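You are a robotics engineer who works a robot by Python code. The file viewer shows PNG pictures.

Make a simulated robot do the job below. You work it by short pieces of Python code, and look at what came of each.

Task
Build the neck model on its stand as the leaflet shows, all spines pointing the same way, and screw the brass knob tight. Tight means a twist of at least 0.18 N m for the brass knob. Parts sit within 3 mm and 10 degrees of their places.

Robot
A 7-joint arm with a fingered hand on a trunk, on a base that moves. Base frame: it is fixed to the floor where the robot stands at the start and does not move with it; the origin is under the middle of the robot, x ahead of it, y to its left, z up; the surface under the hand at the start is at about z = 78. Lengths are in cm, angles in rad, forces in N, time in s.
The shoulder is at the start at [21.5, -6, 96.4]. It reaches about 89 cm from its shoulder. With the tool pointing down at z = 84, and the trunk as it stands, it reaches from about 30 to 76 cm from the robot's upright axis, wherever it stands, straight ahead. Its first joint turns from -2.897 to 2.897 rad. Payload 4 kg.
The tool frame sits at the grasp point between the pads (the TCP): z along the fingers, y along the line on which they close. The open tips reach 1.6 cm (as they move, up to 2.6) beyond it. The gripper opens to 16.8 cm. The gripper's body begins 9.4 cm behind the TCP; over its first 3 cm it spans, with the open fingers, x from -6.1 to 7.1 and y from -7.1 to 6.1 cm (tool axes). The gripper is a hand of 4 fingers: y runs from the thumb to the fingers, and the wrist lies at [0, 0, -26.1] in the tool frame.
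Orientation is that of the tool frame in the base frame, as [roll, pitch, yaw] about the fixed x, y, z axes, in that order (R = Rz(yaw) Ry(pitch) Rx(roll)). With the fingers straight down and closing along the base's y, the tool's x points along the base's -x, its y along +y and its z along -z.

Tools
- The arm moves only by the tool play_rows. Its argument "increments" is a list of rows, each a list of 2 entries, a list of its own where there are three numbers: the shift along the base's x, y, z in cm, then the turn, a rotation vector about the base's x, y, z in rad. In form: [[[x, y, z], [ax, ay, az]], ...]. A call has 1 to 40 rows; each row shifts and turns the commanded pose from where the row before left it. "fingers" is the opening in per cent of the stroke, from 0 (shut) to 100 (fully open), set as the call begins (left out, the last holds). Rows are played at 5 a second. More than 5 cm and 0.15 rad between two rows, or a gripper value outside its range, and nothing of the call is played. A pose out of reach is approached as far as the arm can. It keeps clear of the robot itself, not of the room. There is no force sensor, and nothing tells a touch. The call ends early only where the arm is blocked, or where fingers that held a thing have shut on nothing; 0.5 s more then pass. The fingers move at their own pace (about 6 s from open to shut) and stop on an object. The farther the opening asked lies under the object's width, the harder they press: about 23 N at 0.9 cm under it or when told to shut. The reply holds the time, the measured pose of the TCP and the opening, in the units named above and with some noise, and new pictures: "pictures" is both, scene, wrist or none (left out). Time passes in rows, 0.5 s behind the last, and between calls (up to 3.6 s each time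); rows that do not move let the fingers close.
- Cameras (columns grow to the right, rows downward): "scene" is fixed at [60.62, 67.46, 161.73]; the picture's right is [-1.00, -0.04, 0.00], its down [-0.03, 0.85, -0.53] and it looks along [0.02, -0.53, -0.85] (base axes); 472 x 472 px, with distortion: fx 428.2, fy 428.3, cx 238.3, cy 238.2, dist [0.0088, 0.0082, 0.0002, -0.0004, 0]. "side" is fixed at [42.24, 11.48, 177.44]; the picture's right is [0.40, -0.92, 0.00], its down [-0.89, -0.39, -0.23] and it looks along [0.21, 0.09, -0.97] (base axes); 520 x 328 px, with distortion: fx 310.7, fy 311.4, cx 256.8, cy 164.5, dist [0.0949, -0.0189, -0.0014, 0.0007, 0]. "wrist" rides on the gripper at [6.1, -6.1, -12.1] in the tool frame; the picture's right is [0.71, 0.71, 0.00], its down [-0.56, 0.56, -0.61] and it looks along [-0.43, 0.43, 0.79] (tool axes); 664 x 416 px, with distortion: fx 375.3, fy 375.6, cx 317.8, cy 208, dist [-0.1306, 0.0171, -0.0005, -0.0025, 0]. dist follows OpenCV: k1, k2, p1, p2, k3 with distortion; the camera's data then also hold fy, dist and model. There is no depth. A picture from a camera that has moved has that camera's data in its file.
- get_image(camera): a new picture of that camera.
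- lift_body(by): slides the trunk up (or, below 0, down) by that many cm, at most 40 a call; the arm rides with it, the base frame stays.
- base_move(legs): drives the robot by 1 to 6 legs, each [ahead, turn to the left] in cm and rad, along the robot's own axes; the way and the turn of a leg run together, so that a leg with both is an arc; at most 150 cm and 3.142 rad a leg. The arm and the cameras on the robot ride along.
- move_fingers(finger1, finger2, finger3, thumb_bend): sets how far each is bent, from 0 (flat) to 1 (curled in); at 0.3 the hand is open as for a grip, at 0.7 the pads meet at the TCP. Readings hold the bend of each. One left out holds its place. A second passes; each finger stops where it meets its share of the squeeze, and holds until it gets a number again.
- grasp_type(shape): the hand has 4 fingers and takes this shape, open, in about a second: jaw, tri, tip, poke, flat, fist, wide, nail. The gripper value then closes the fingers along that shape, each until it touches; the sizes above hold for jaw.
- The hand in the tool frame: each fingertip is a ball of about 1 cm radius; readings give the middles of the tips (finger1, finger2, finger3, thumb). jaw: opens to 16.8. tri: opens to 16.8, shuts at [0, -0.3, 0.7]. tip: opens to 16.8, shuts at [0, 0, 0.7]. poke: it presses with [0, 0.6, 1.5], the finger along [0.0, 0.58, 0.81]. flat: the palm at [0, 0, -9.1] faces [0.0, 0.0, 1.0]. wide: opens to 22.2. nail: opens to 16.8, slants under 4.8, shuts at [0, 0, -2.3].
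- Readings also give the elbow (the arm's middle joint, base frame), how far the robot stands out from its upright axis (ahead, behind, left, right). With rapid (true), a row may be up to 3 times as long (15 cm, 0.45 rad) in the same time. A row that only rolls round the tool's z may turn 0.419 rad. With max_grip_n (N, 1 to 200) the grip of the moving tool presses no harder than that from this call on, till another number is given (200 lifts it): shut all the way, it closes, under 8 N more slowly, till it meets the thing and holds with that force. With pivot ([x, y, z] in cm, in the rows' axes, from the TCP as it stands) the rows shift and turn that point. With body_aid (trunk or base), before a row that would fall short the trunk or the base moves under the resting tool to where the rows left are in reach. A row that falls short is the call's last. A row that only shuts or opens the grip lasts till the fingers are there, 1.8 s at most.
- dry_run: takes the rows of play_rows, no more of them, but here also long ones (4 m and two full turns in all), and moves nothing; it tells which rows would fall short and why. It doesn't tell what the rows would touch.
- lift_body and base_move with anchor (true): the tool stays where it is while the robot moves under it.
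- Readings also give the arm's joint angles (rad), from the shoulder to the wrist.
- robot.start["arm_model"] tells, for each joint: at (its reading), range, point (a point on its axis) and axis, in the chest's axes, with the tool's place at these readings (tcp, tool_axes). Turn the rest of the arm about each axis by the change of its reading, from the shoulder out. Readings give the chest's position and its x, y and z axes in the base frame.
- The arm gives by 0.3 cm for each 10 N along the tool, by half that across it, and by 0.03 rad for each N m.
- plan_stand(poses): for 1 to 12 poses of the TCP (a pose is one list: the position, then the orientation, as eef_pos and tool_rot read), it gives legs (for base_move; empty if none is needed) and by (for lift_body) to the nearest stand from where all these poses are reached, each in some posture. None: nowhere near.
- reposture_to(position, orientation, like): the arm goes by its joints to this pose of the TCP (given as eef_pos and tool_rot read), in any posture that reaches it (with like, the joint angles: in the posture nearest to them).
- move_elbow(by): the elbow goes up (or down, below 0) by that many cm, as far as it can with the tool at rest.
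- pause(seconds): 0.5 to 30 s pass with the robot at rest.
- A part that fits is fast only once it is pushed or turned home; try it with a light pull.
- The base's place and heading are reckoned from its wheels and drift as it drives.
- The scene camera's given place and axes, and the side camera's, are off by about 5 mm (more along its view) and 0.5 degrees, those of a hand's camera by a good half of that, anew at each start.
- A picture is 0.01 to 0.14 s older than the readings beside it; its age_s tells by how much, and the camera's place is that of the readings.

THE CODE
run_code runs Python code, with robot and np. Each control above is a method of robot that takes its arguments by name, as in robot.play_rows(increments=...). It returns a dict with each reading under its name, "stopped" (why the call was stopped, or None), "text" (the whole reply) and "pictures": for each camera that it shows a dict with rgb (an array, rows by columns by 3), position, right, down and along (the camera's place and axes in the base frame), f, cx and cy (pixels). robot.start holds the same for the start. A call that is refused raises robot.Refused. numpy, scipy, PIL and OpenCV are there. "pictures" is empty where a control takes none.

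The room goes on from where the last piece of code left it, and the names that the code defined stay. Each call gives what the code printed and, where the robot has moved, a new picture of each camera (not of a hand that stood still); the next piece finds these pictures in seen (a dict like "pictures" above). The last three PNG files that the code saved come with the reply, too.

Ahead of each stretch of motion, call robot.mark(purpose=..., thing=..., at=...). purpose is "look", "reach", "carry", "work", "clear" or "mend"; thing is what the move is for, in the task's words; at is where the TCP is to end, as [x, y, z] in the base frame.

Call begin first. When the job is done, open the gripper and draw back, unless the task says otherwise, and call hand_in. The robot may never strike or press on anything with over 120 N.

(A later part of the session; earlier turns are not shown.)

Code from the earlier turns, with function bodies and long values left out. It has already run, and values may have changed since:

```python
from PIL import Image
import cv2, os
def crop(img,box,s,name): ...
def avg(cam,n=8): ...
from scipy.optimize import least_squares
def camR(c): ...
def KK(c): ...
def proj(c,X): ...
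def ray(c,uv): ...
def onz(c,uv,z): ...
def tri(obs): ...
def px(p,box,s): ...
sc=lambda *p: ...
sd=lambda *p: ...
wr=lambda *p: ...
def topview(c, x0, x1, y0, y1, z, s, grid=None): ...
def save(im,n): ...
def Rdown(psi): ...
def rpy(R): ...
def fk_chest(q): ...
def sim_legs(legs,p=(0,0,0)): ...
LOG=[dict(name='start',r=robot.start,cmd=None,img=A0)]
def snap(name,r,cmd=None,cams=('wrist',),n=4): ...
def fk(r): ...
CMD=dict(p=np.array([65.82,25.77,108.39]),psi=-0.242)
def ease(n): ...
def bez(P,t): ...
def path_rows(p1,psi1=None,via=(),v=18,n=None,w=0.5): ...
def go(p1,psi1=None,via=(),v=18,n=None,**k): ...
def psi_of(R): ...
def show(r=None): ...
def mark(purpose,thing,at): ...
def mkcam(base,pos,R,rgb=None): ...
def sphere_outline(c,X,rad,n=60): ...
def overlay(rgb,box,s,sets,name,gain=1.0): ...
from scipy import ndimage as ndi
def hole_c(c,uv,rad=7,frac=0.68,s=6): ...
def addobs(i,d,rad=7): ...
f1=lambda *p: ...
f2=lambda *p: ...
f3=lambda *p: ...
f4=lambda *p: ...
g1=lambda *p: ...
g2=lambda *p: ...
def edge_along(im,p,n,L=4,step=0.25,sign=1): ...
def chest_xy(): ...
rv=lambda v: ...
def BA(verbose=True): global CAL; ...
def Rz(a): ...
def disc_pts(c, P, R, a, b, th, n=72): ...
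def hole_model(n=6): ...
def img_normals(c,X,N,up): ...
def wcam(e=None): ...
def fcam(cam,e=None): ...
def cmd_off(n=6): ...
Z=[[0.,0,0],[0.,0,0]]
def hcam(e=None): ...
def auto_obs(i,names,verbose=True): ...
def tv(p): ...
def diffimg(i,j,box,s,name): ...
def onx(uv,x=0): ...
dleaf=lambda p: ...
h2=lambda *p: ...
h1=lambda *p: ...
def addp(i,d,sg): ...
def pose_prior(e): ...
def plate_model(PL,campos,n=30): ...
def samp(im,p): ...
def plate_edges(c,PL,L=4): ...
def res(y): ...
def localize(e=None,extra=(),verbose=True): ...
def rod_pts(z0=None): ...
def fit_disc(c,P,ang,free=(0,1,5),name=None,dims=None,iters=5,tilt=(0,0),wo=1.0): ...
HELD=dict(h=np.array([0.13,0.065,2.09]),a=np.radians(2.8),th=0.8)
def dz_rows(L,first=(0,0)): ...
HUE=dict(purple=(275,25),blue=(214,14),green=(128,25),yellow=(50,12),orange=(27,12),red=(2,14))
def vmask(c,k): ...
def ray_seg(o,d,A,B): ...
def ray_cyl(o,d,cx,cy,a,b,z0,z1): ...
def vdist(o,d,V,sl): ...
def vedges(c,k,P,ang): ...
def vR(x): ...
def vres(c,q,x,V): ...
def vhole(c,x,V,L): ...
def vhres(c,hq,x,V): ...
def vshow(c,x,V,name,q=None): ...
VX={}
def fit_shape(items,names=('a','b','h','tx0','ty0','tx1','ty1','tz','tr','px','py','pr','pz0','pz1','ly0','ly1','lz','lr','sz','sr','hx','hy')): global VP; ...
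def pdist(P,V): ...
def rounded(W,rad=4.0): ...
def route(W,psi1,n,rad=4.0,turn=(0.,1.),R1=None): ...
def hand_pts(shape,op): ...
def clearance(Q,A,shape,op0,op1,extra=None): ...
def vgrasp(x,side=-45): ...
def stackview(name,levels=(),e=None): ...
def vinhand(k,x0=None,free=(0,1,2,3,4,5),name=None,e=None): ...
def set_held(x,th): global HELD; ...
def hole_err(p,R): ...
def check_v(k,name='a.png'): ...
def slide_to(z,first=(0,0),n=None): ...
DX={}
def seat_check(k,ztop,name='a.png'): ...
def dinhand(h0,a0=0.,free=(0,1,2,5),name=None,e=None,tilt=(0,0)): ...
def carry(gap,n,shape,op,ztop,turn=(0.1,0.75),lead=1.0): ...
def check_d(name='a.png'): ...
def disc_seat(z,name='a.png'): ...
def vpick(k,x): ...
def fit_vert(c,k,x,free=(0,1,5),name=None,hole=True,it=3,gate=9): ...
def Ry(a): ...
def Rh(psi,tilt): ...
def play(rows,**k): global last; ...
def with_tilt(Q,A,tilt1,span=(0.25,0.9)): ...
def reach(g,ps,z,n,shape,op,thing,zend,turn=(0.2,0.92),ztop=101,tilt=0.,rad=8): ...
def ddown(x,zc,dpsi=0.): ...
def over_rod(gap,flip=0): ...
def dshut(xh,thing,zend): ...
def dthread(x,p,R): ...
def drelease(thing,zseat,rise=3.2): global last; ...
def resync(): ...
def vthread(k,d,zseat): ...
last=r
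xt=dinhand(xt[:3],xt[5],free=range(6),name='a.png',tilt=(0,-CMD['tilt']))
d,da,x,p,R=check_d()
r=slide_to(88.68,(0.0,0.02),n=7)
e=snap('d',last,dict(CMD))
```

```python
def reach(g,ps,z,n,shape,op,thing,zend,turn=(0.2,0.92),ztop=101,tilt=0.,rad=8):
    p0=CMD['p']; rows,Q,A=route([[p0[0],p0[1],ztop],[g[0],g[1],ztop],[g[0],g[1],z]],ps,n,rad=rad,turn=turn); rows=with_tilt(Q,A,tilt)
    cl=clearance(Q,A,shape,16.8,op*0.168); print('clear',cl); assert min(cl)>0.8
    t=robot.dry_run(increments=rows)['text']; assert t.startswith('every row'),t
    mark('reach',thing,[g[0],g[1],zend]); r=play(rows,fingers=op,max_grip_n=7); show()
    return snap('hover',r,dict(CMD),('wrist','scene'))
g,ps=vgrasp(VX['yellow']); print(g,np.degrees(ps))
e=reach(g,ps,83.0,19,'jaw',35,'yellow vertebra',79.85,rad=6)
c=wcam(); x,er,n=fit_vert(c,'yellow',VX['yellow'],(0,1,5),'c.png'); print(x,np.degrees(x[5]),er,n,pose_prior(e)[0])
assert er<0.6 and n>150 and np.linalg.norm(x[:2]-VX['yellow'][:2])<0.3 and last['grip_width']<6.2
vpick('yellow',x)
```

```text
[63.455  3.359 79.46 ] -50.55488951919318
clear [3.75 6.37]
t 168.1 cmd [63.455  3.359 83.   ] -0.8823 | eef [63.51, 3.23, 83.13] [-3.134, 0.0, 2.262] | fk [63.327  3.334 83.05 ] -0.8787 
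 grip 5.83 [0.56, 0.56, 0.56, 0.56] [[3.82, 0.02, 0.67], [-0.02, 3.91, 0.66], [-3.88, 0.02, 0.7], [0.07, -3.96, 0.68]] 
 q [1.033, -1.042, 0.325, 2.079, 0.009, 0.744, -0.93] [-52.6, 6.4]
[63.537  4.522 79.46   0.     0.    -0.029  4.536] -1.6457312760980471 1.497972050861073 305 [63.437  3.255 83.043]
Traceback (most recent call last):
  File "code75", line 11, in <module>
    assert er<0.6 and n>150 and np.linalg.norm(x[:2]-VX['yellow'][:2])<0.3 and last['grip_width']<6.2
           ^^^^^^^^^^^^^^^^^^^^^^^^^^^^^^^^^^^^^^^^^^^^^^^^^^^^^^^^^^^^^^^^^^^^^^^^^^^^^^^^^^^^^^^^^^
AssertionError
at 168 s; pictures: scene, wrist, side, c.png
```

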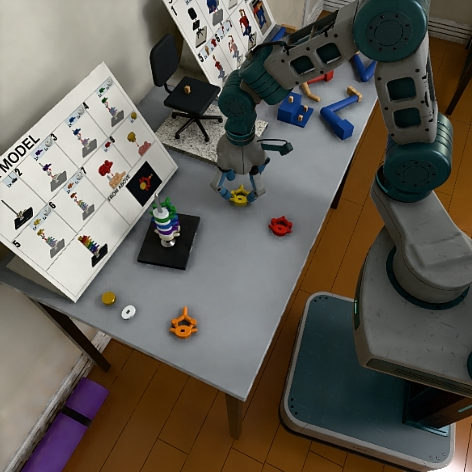

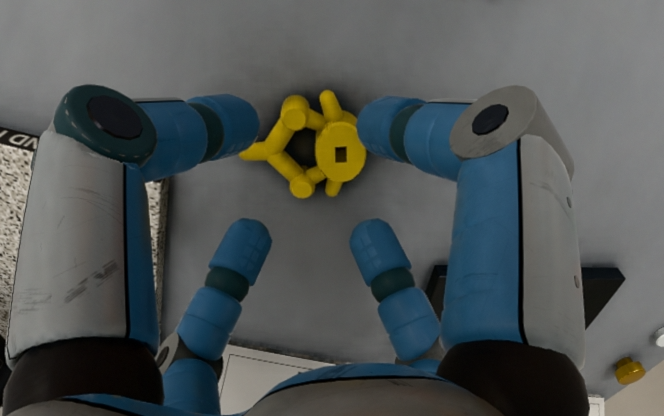

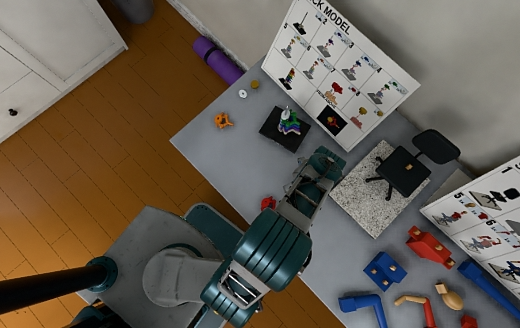

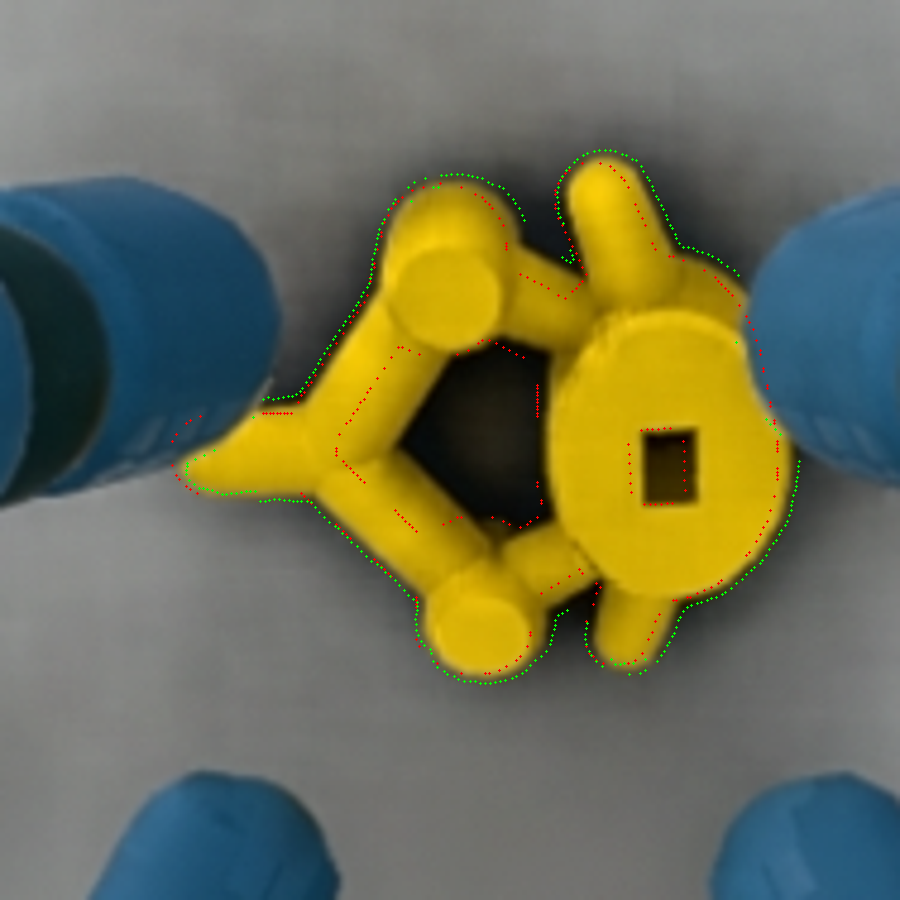

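```python
def vedges(c,k,P,ang):
    m,hsv=vmask(c,k); ctr=P+Rz(ang)@[0,-1.8,-0.5]; u=proj(c,ctr); rad=np.abs(proj(c,ctr+np.array([[5,0,0],[0,5,0],[-5,0,0],[0,-5,0]]))-u).max()*1.15
    yy,xx=np.mgrid[:m.shape[0],:m.shape[1]]; m&=np.hypot(xx-u[0],yy-u[1])<rad
    cs_,_=cv2.findContours(m.astype(np.uint8),cv2.RETR_EXTERNAL,cv2.CHAIN_APPROX_NONE); cs_=[a[:,0] for a in cs_ if len(a)>20]
    if not cs_: return np.zeros((0,2))
    p=np.vstack(cs_).astype(float); sm=ndi.gaussian_filter(m.astype(np.float32),1.5); n=-np.c_[samp(np.gradient(sm,axis=1),p),samp(np.gradient(sm,axis=0),p)]; n/=np.linalg.norm(n,axis=1)[:,None]+1e-9
    q,g=edge_along(c['rgb'],p,n,2.5); co=samp(c['rgb'],q+3.5*n)
    ok=(np.ptp(co,axis=1)<0.25*co.max(1))&(g>6)&(q[:,0]>3)&(q[:,1]>3)&(q[:,0]<m.shape[1]-4)&(q[:,1]<m.shape[0]-4)
    return q[ok]
x0=VX['yellow'].copy(); x0[5]=np.radians(-1.5)
x,er,n=fit_vert(c,'yellow',x0,(0,1,5,6),'c.png'); print(x,np.degrees(x[5]),er,n)
assert er<0.6 and n>150 and np.linalg.norm(x[:2]-VX['yellow'][:2])<0.3
vpick('yellow',x)
assert np.linalg.norm(HELD['h']-[-0.93,0.9,-0.36])<0.2 and 3.9<last['grip_width']<4.5
OFF=np.array([-0.08,0.04,-0.08]); DPSI=0.0
mark('carry','yellow vertebra',[79.0,16.1,92.4])
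carry(0.7,16,'jaw',4.2,102)
d,da,x,x1=check_v('yellow','b.png')
```

```text
[63.53   4.632 79.46   0.     0.    -0.031  4.567] -1.7525550823466338 0.39482345255528045 299
[63.564  4.748 79.46   0.     0.    -0.031  4.577] -1.7582394828793766 0.36451709556258705 339 [63.536  3.497 79.765]
t 170.9 cmd [63.509  3.457 79.817] -0.8192 | eef [63.53, 3.55, 79.73] [-3.138, -0.001, 2.324] | fk [63.393  3.48  79.763] -0.8182 
 grip 4.17 [0.61, 0.6, 0.61, 0.6] [[3.07, 0.01, 0.63], [0.04, 3.04, 0.58], [-2.93, -0.06, 0.62], [0.04, -2.92, 0.71]] 
 q [1.033, -1.042, 0.412, 2.096, 0.003, 0.637, -0.986] [-52.6, 6.4]
in hand [-0.905  0.969 -0.267] [ 0.     0.    45.204] 0.49 203
in hand [-0.937  0.941 -0.212] [ 0.002 -0.902 44.858] 0.25 203
clear [ 1.31 12.82]
t 174.6 cmd [79.077 16.031 99.333] -0.928 | eef [79.12, 15.97, 99.04] [-3.137, -0.002, 2.217] | fk [78.984 15.942 99.132] -0.9255 
 grip 4.02 [0.61, 0.6, 0.61, 0.61] [[2.97, 0.02, 0.55], [0.04, 3.04, 0.58], [-2.93, -0.06, 0.62], [-0.01, -2.89, 0.69]] 
 q [0.613, -0.885, 0.401, 1.354, 0.0, 1.393, -0.614] [-52.6, 6.4]
loc n 51 d [-0.008 -0.07  -0.054] [-0.167  0.025  0.146] rms 0.22 sd [0.06  0.018 0.025]
in hand [-0.913  0.929 -0.234] [-0.107 -0.376 44.847] 0.29 247
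in hand [-0.906  0.933 -0.24 ] [ 0.     0.    45.003] 0.32 247
tcp [79.066 15.888 99.025] err [ 0.055 -0.183  0.471] 0.16178662246076272 off [-0.011 -0.143 -0.307]
at 175 s; pictures: scene, wrist, side, c.png, a.png, b.png
```

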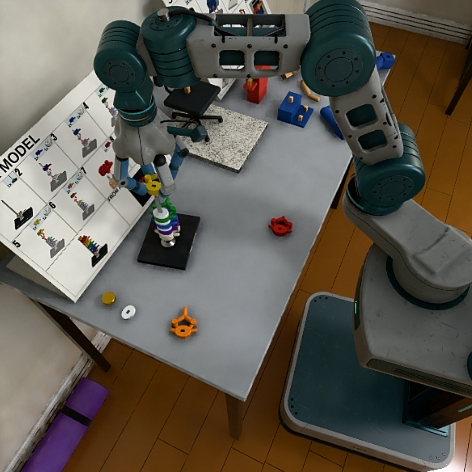

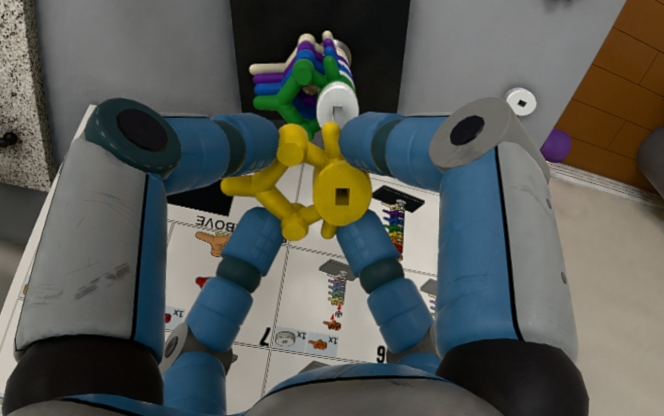

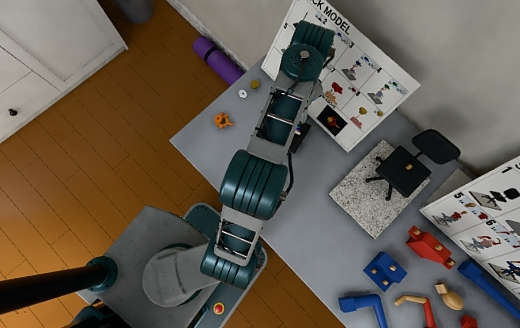

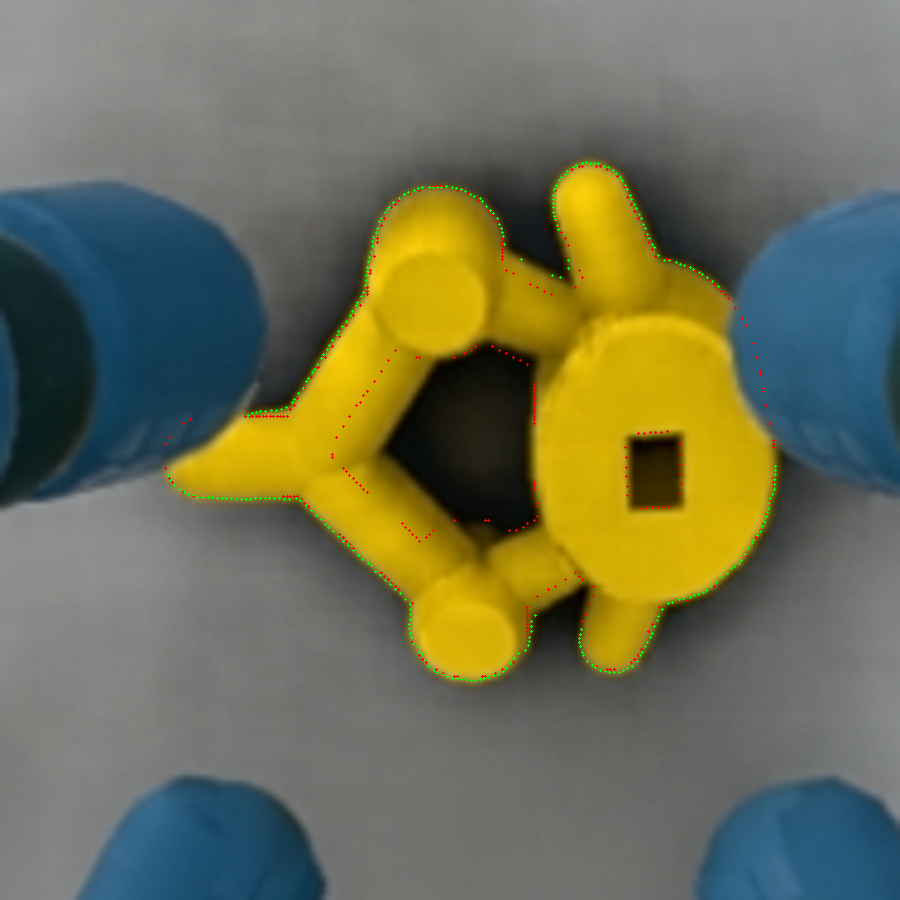

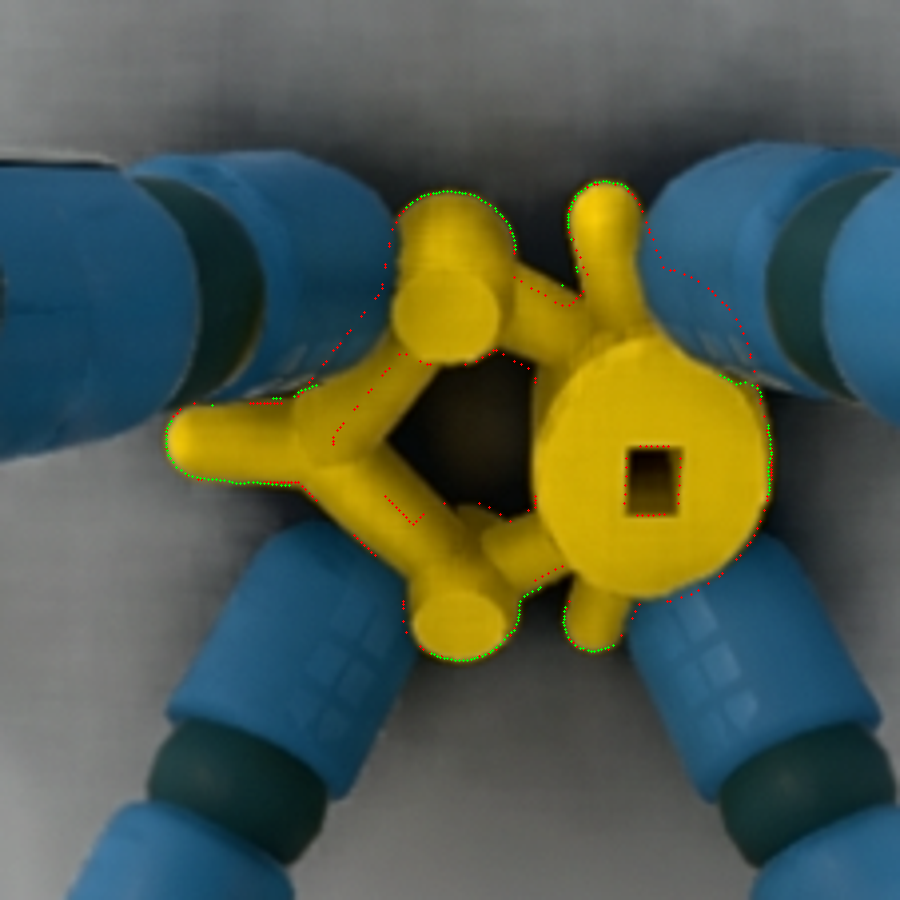

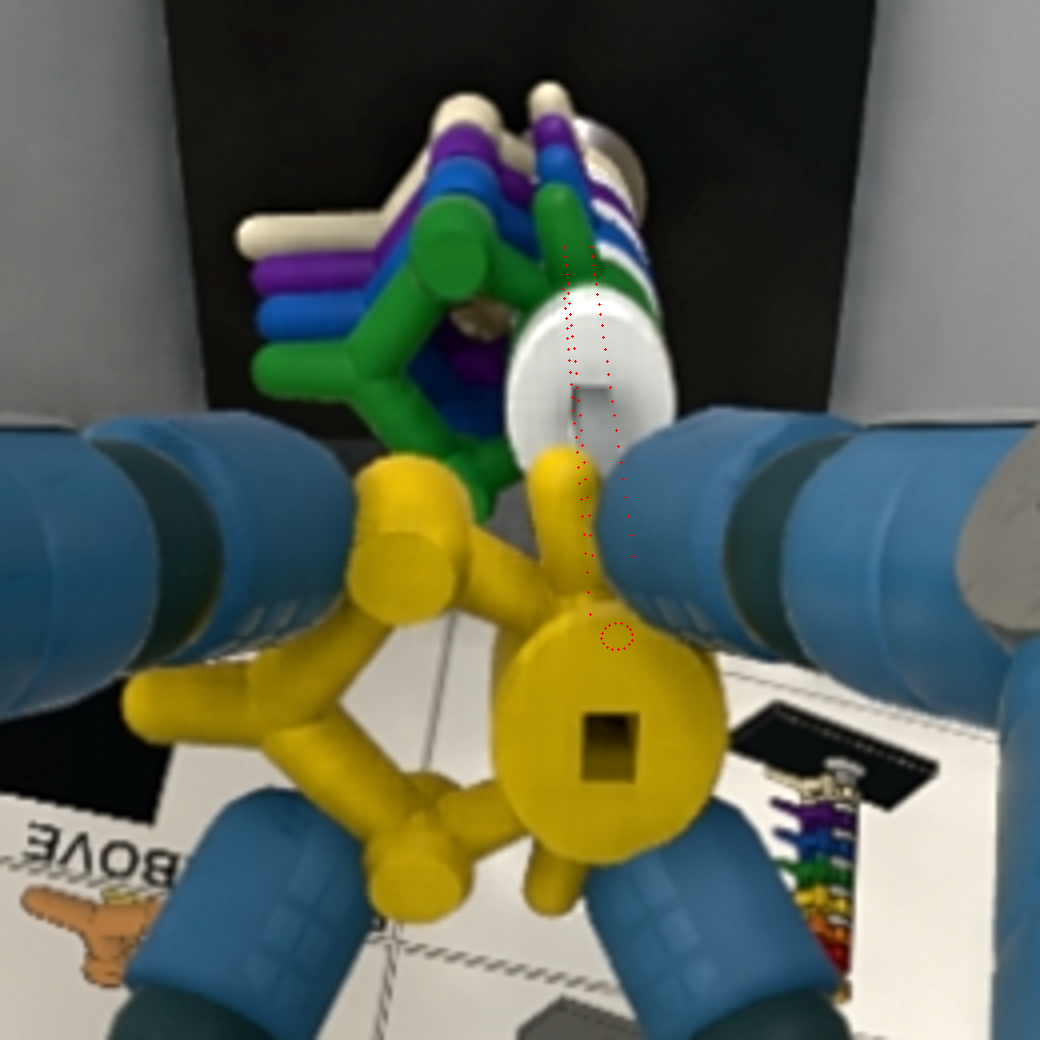

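```python
set_held((x+x1)/2,1.5); c,p,R=localize(); d,da=hole_err(p,R); print(d)
d,da,x,x1=vthread('yellow',d*[1,1.12,1],90.58)
```

```text
loc n 51 d [-0.008 -0.07  -0.054] [-0.167  0.025  0.146] rms 0.22 sd [0.06  0.018 0.025]
[ 0.037 -0.203  0.474]
loc n 49 d [-0.005 -0.038 -0.022] [-0.095 -0.004 -0.068] rms 0.25 sd [0.06  0.017 0.022]
in hand [-0.893  0.942 -0.262] [-0.089 -0.501 44.765] 0.34 245
in hand [-0.897  0.932 -0.237] [ 0.     0.    44.947] 0.35 245
tcp [79.021 16.12  96.865] err [-0.008  0.029 -1.687] 0.1125147735688457 off [-0.024 -0.07  -0.244]
t 177.8 cmd [79.05  16.192 92.562] -0.928 | eef [78.95, 15.99, 92.61] [-3.137, -0.002, 2.217] | fk [78.931 16.092 92.504] -0.9275 
 grip 4.1 [0.61, 0.6, 0.61, 0.6] [[2.97, 0.02, 0.55], [0.04, 3.04, 0.58], [-2.93, -0.06, 0.62], [-0.01, -2.89, 0.57]] 
 q [0.648, -0.932, 0.461, 1.497, 0.0, 1.19, -0.6] [-52.6, 6.4]
loc n 40 d [ 0.006  0.047 -0.087] [ 0.082 -0.024  0.098] rms 0.17 sd [0.06  0.015 0.019]
in hand [-0.857  0.955 -0.282] [ 0.586 -0.348 45.02 ] 0.29 205
in hand [-0.878  0.936 -0.237] [ 0.     0.    45.019] 0.37 205
tcp [78.966 16.122 92.466] err [-0.062  0.032 -6.086] 0.028557206567120737 off [-0.084 -0.07  -0.097]
at 178 s; pictures: scene, wrist, side, b.png
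```

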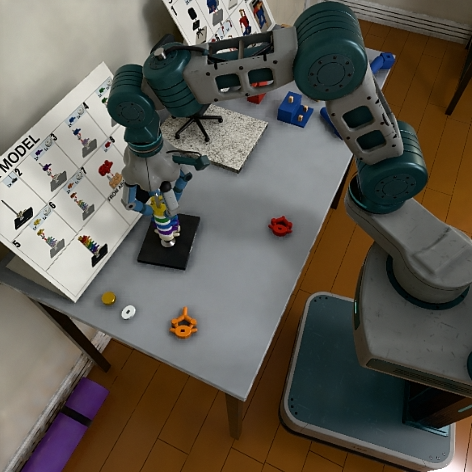

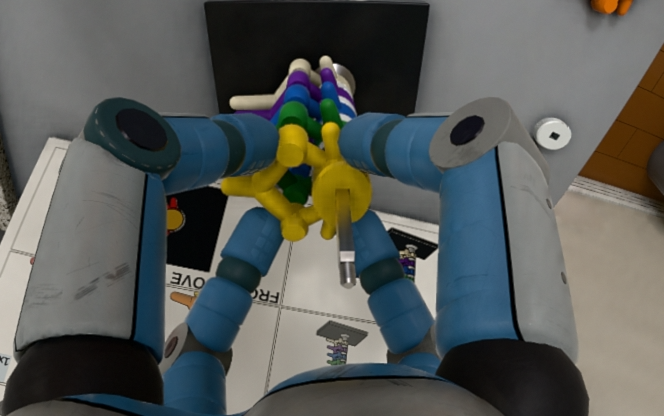

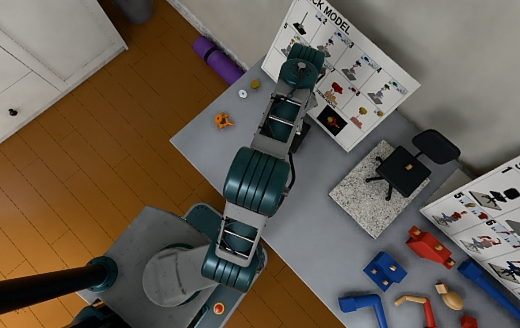

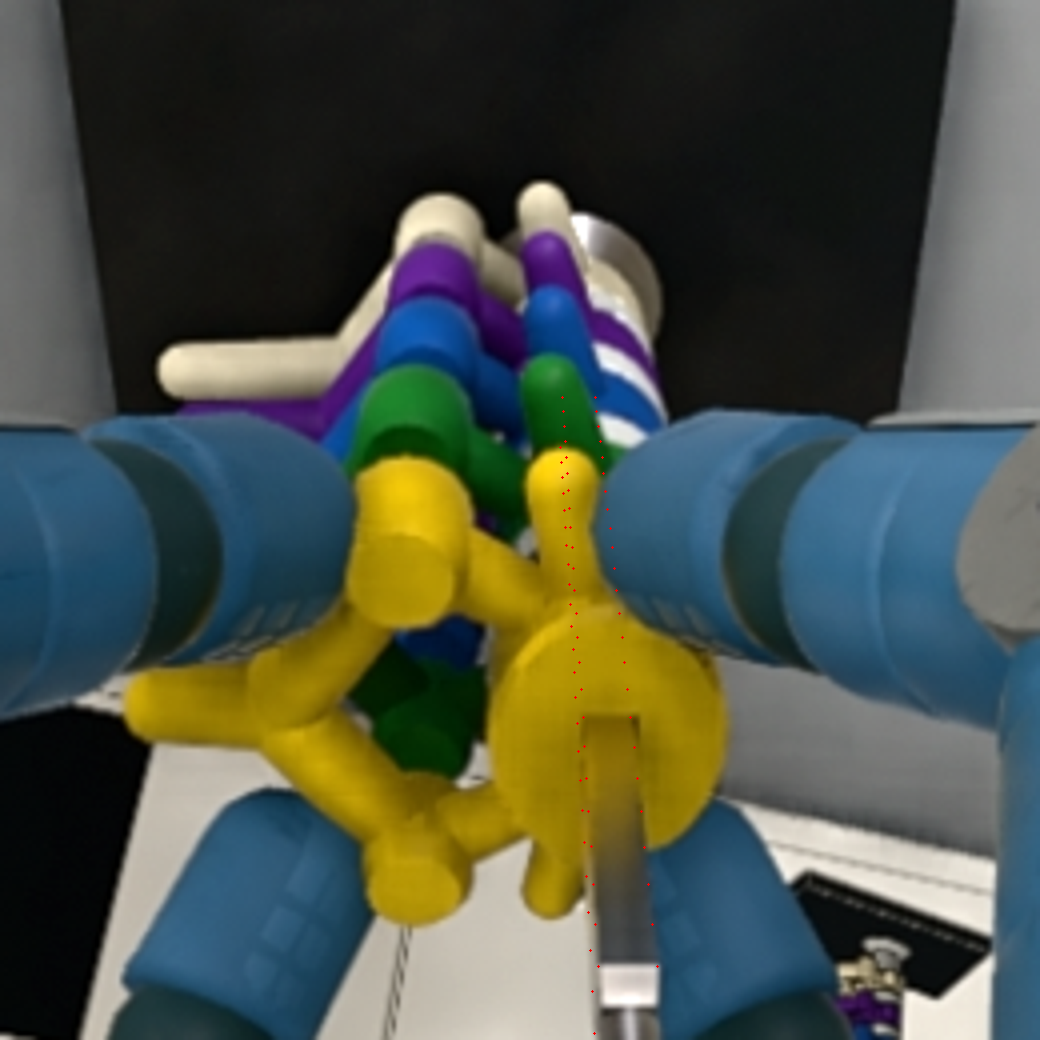

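```python
p0=CMD['p']; mark('clear','yellow vertebra',[p0[0],p0[1],100])
r=robot.grasp_type(shape='nail'); last=r; print(r['stopped'])
xs=seat_check('yellow',92.08,'c.png')
HUE['knob']=(44,12)
def kedges(c,P,rad_cm=2.6):
    m,hsv=vmask(c,'knob'); u=proj(c,P); rad=rad_cm*c['f']/np.linalg.norm(P-c['position'])*1.1
    yy,xx=np.mgrid[:m.shape[0],:m.shape[1]]; m&=np.hypot(xx-u[0],yy-u[1])<rad
    cs_,_=cv2.findContours(m.astype(np.uint8),cv2.RETR_EXTERNAL,cv2.CHAIN_APPROX_NONE); cs_=[a[:,0] for a in cs_ if len(a)>12]
    if not cs_: return np.zeros((0,2))
    p=np.vstack(cs_).astype(float); sm=ndi.gaussian_filter(m.astype(np.float32),1.5); n=-np.c_[samp(np.gradient(sm,axis=1),p),samp(np.gradient(sm,axis=0),p)]; n/=np.linalg.norm(n,axis=1)[:,None]+1e-9
    q,g=edge_along(c['rgb'],p,n,2.5); co=samp(c['rgb'],q+3*n)
    return q[(np.ptp(co,axis=1)<0.25*co.max(1))&(g>6)&(q[:,0]<660)&(q[:,1]<412)]
def kdist(c,d,y):
    o=c['position']; return np.minimum(ray_cyl(o,d,y[0],y[1],y[3],y[3],y[2]-y[4],y[2]),ray_cyl(o,d,y[0],y[1],y[5],y[5],y[2]-y[6],y[2]))
K0=np.array([89.7,31.8,79.7]); KV=[]; tiles=[]
for i,e_ in enumerate(LOG):
    if i==0: continue
    c=CAL['C'][i] if i in CAL['C'] else wcam(e_); u=proj(c,K0)
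    if (K0-c['position'])@c['along']<5 or not(20<u[0]<644 and 20<u[1]<396): continue
    q=kedges(c,K0-[0,0,0.5])
    if len(q)>45 and all(np.linalg.norm(c['position']-k[0]['position'])>2.5 for k in KV): KV.append((c,ray(c,q),q,i))
print([k[3] for k in KV])
def res(y): return np.concatenate([kdist(c,d,np.r_[y,y[2]-77.95])*c['f']/np.linalg.norm(K0-c['position']) for c,d,q,i in KV])
s=least_squares(res,np.r_[K0,1.4,0.9,0.7],loss='soft_l1',f_scale=0.5); KN=s.x; print(KN,np.median(abs(s.fun)))
for c,d,q,i in KV[:12]:
    u=proj(c,KN[:3]-[0,0,0.7]).astype(int); tiles.append(np.array(Image.fromarray(c['rgb']).crop((u[0]-28,u[1]-28,u[0]+28,u[1]+28)).resize((300,300),Image.BICUBIC)))
while len(tiles)%4: tiles.append(tiles[0]*0)
save(np.vstack([np.hstack(tiles[i:i+4]) for i in range(0,len(tiles),4)]),'a.png')
v=KN[:2]-DX['d5'][:2]; print(np.linalg.norm(v),np.degrees(np.arctan2(v[1],v[0])))
```

```text
None
loc n 66 d [ 0.025 -0.009 -0.102] [-0.005 -0.055  0.008] rms 0.24 sd [0.023 0.011 0.016]
seat [79.216 17.36  92.052] -0.6410801386231355 0.33066256063884336 294 tcp [78.952 16.13  92.508]
[1, 7, 15, 16, 17, 20, 21, 36, 51, 63, 73]
[89.636 31.936 79.777  1.352  0.85   0.767] 0.3790603922106256
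5.05004876410593 -30.00690689838584
at 179 s; pictures: scene, wrist, side, c.png, a.png
```

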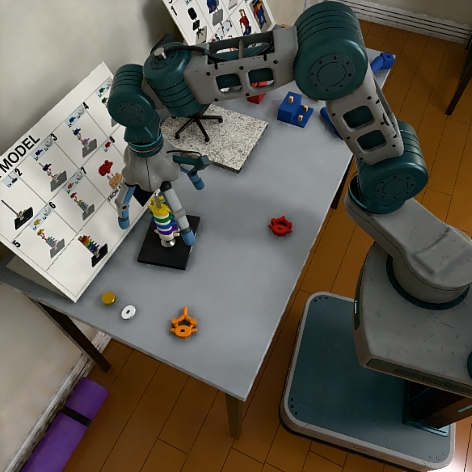

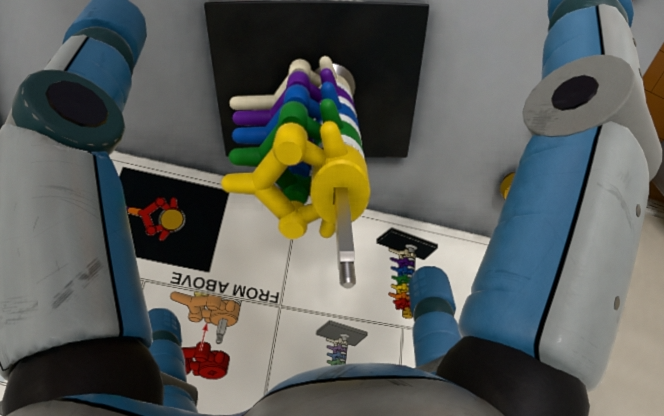

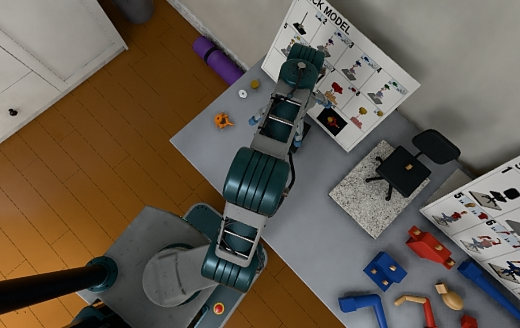

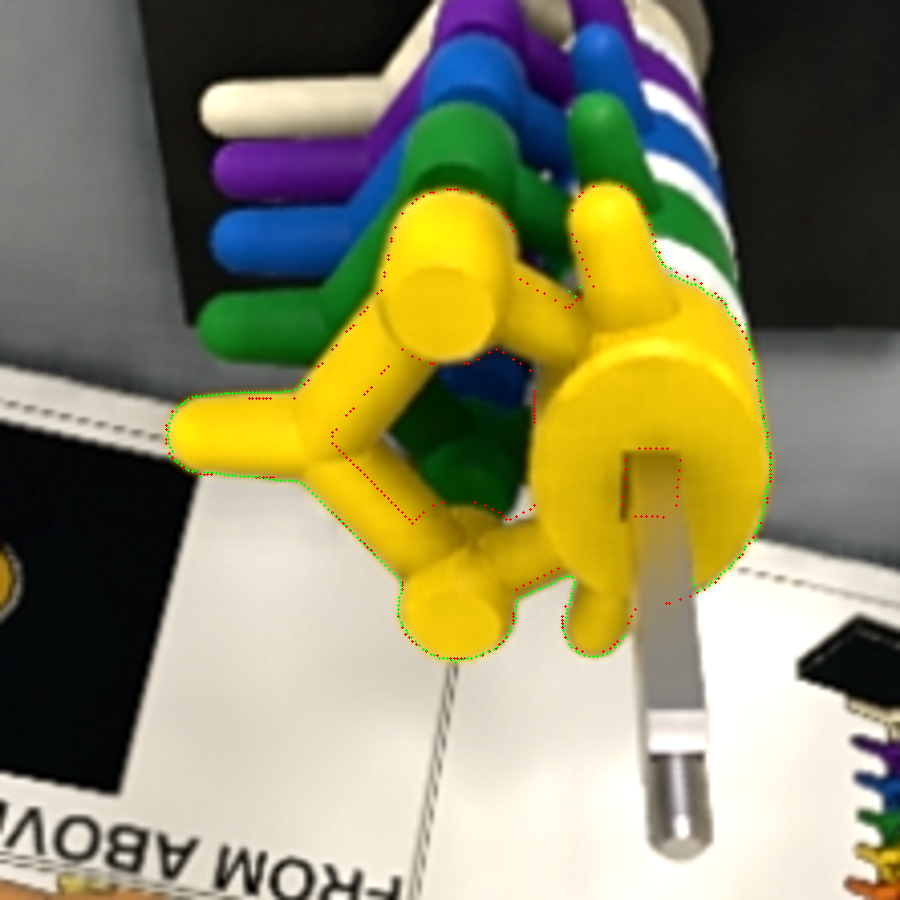

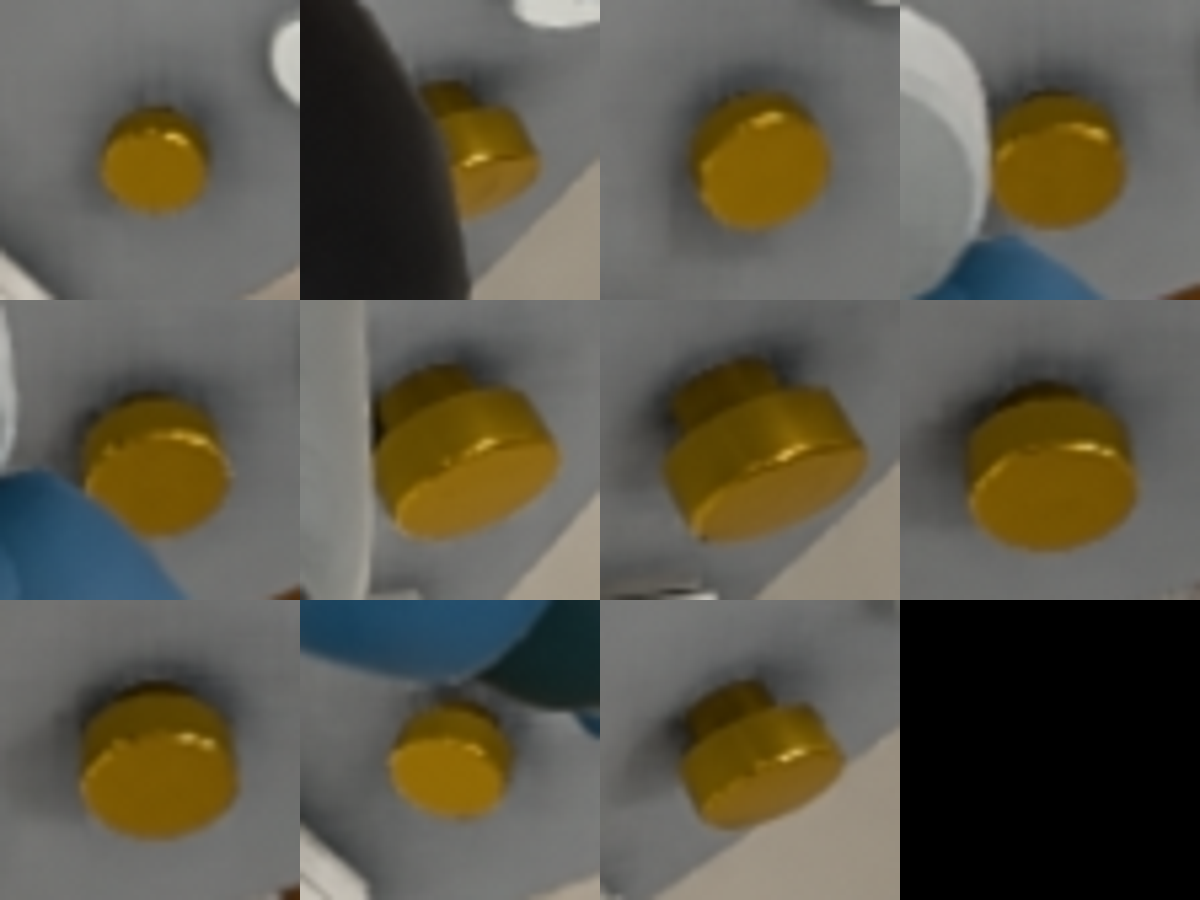

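```python
ps=np.radians(-79)
e=reach(DX['d5'][:3]+Rz(ps)@[0.12,0,0]+[0.08,0,0],ps,81.2,23,'nail',23.5,'fifth white disc',76.7,tilt=np.radians(-4.2),rad=6,turn=(0.1,0.6))
c=wcam(); x,er=fit_disc(c,DX['d5'][:3],DX['d5'][5]-np.pi,(0,1,5),'c.png'); print(x[:3],np.degrees(x[5]),er,pose_prior(e)[0])
crop(e['img']['scene']['rgb'],(40,200,210,380),6,'b.png')
```

```text
clear [4.26 4.29]
t 183.6 cmd [85.366 34.343 81.2  ] -1.3788 | eef [85.29, 34.31, 81.06] [-3.135, 0.074, 1.762] | fk [85.278 34.351 81.152] -1.3808 
 grip 3.97 [0.04, 0.67, 0.05, 0.45] [[12.33, 0.05, -1.27], [-0.11, 3.03, -2.38], [-12.39, 0.07, -1.27], [-0.07, -3.0, -2.26]] 
 q [0.318, -0.96, 0.853, 1.257, 0.145, 1.047, 0.086] [-52.6, 6.4]
[85.303 34.578 78.761] -117.68932256485348 0.16386053714424734 [85.33  34.365 81.096]
at 184 s; pictures: scene, wrist, side, c.png, b.png
```

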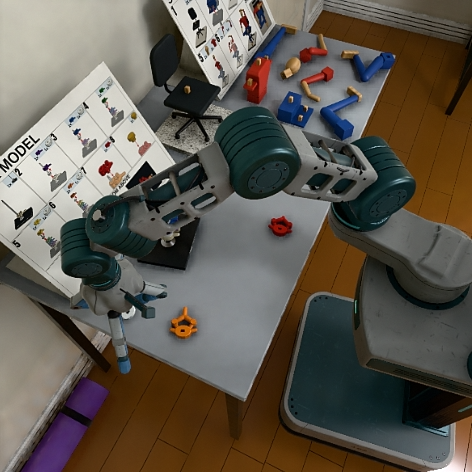

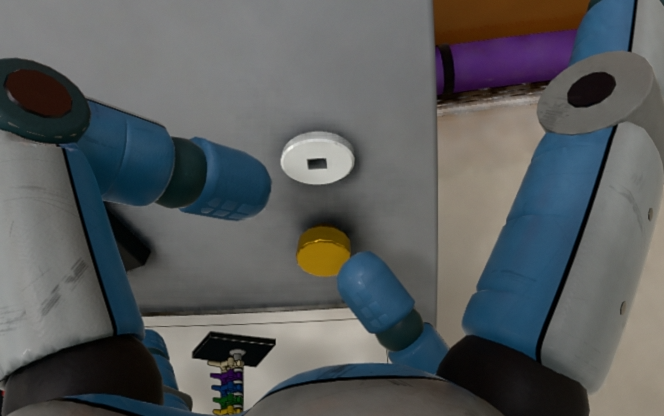

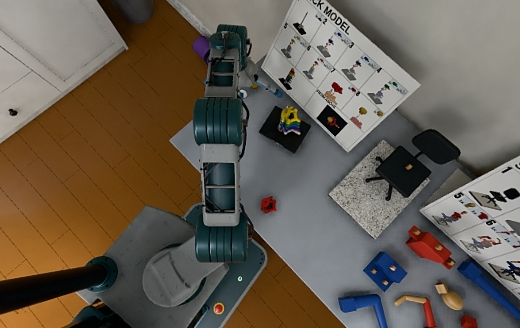

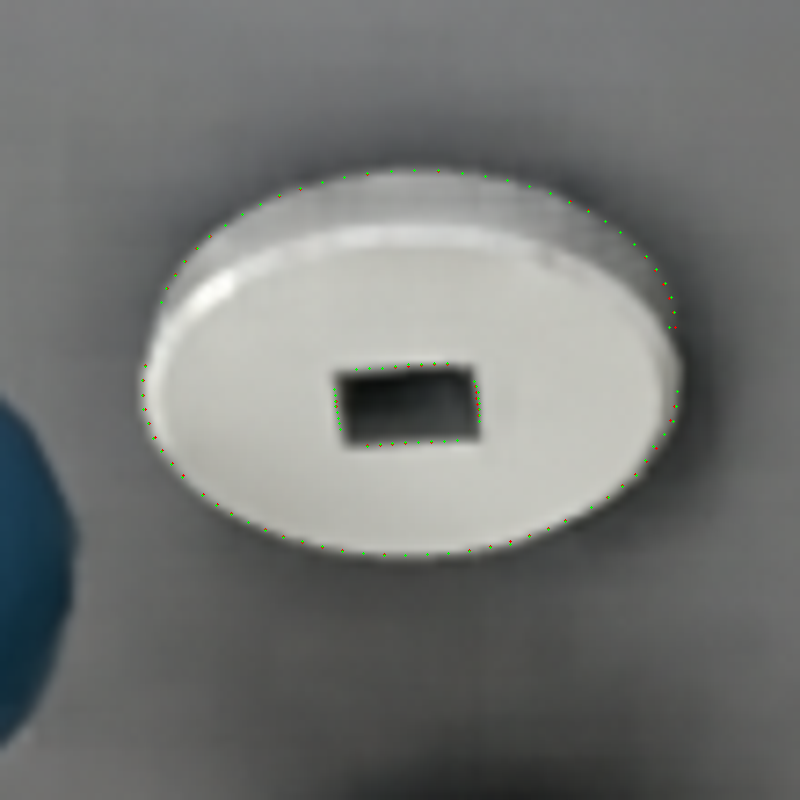

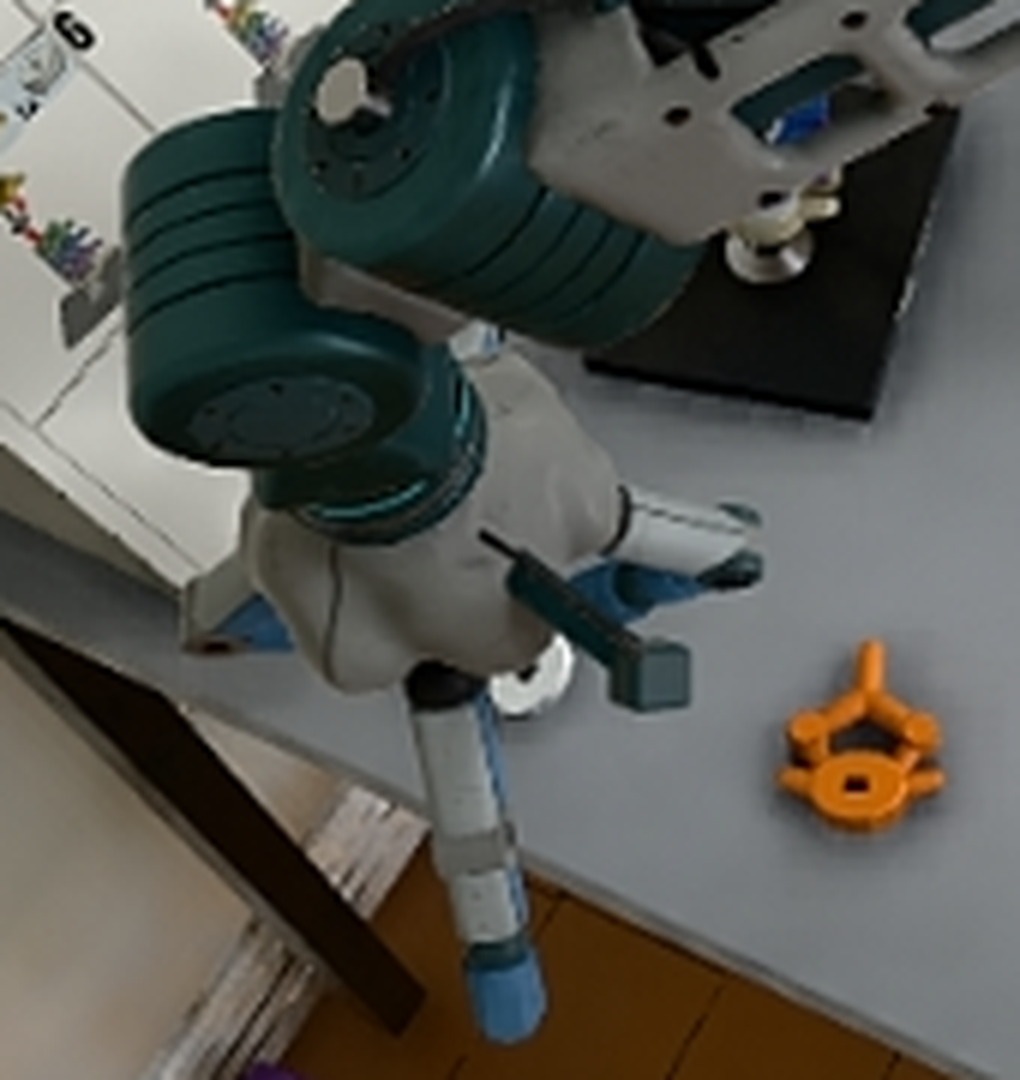

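```python
xh=ddown(x,76.72-(pose_prior(e)[0][2]-CMD['p'][2])*0.5-0.08,dpsi=np.radians(38.5))
```

```text
t 185.2 cmd [85.362 34.418 76.692] -1.381 | eef [85.51, 34.28, 76.76] [-3.135, 0.074, 1.762] | fk [85.25  34.348 76.74 ] -1.3814 
 grip 3.96 [0.04, 0.67, 0.05, 0.45] [[12.33, 0.05, -1.27], [-0.11, 3.03, -2.38], [-12.39, 0.07, -1.27], [0.0, -2.83, -2.29]] 
 q [0.311, -0.948, 0.941, 1.264, 0.124, 0.955, 0.106] [-52.6, 6.4]
[85.38  34.357 76.707]
disc in hand [-0.028 -0.011  2.05 ] [  0.      4.2   -40.053] hole [-0.03  -0.014] -39.9 0.2
at 185 s; pictures: scene, wrist, side, a.png
```

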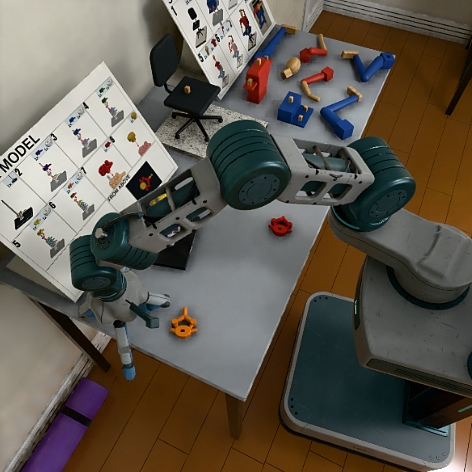

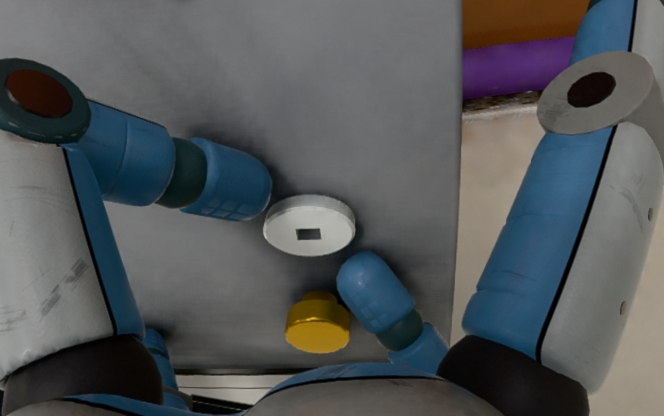

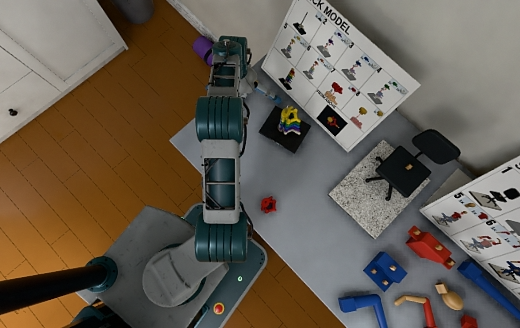

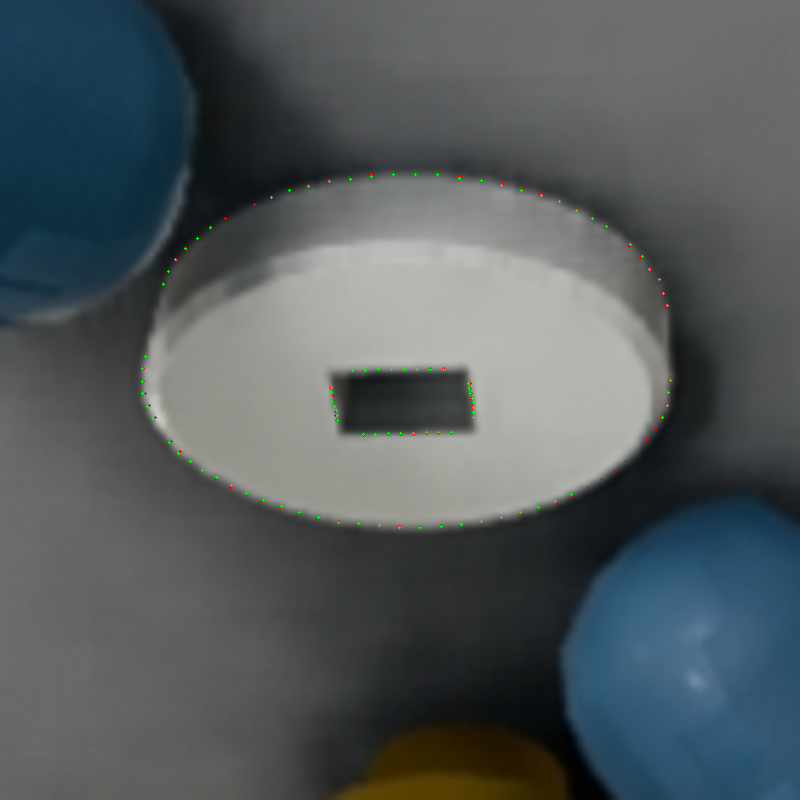

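```python
r=play([[[0,0,-0.08],[0.,0,0]]]+[Z]*6,fingers=0,max_grip_n=2.5); show()
e=snap('shut',r,dict(CMD)); e['contact']=True; xt=dinhand(xh[:3],xh[5],free=range(6),name='b.png',tilt=(0,-CMD['tilt']))
assert 2.0<r['grip_width']<3.0
mark('carry','fifth white disc',[79.2,17.3,90.9])
r=play(dz_rows([-0.4,-0.6,-0.4])); show()
e=snap('lift',r,dict(CMD)); xt=dinhand(xt[:3],xt[5],free=range(6),tilt=(0,-CMD['tilt']))
assert not r['stopped']
r=robot.pause(seconds=1.5); last=r; show()
e=snap('lift',r,dict(CMD)); xt=dinhand(xt[:3],xt[5],free=range(6),name='a.png',tilt=(0,-CMD['tilt']))
```

```text
t 187.4 cmd [85.362 34.418 76.612] -1.381 | eef [85.42, 34.32, 76.62] [-3.138, 0.086, 1.762] | fk [85.345 34.408 76.724] -1.3806 
 grip 2.26 [0.13, 0.72, 0.07, 0.5] [[11.5, 0.1, -0.49], [-0.02, 1.96, -2.42], [-12.24, -0.07, -1.02], [0.05, -1.98, -2.43]] 
 q [0.307, -0.953, 0.941, 1.265, 0.143, 0.951, 0.099] [-52.6, 6.4]
disc in hand [0.028 0.048 2.085] [  0.404   5.331 -36.838] hole [0.024 0.042] -36.9 0.18
t 188.4 cmd [85.362 34.418 78.012] -1.381 | eef [85.37, 34.37, 77.8] [-3.137, 0.076, 1.764] | fk [85.25  34.379 77.858] -1.3795 
 grip 2.24 [0.13, 0.72, 0.12, 0.5] [[11.5, 0.1, -0.49], [-0.04, 2.13, -2.29], [-11.58, 0.0, -0.66], [0.01, -2.0, -2.28]] 
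 q [0.312, -0.951, 0.913, 1.272, 0.129, 0.972, 0.101] [-52.6, 6.4]
disc in hand [0.016 0.045 2.05 ] [ -0.201   4.957 -37.111] hole [0.013 0.04 ] -36.8 0.24
t 189.9 cmd [85.362 34.418 78.012] -1.381 | eef [85.38, 34.36, 77.79] [-3.137, 0.076, 1.762] | fk [85.324 34.287 77.875] -1.3818 
 grip 2.24 [0.13, 0.72, 0.12, 0.5] [[11.5, 0.1, -0.49], [-0.04, 2.13, -2.29], [-11.58, 0.0, -0.66], [0.01, -2.0, -2.28]] 
 q [0.312, -0.949, 0.913, 1.271, 0.129, 0.972, 0.101] [-52.6, 6.4]
disc in hand [0.02  0.05  2.042] [  0.054   5.016 -36.847] hole [0.018 0.044] -36.7 0.23
at 190 s; pictures: scene, wrist, side, b.png, a.png
```

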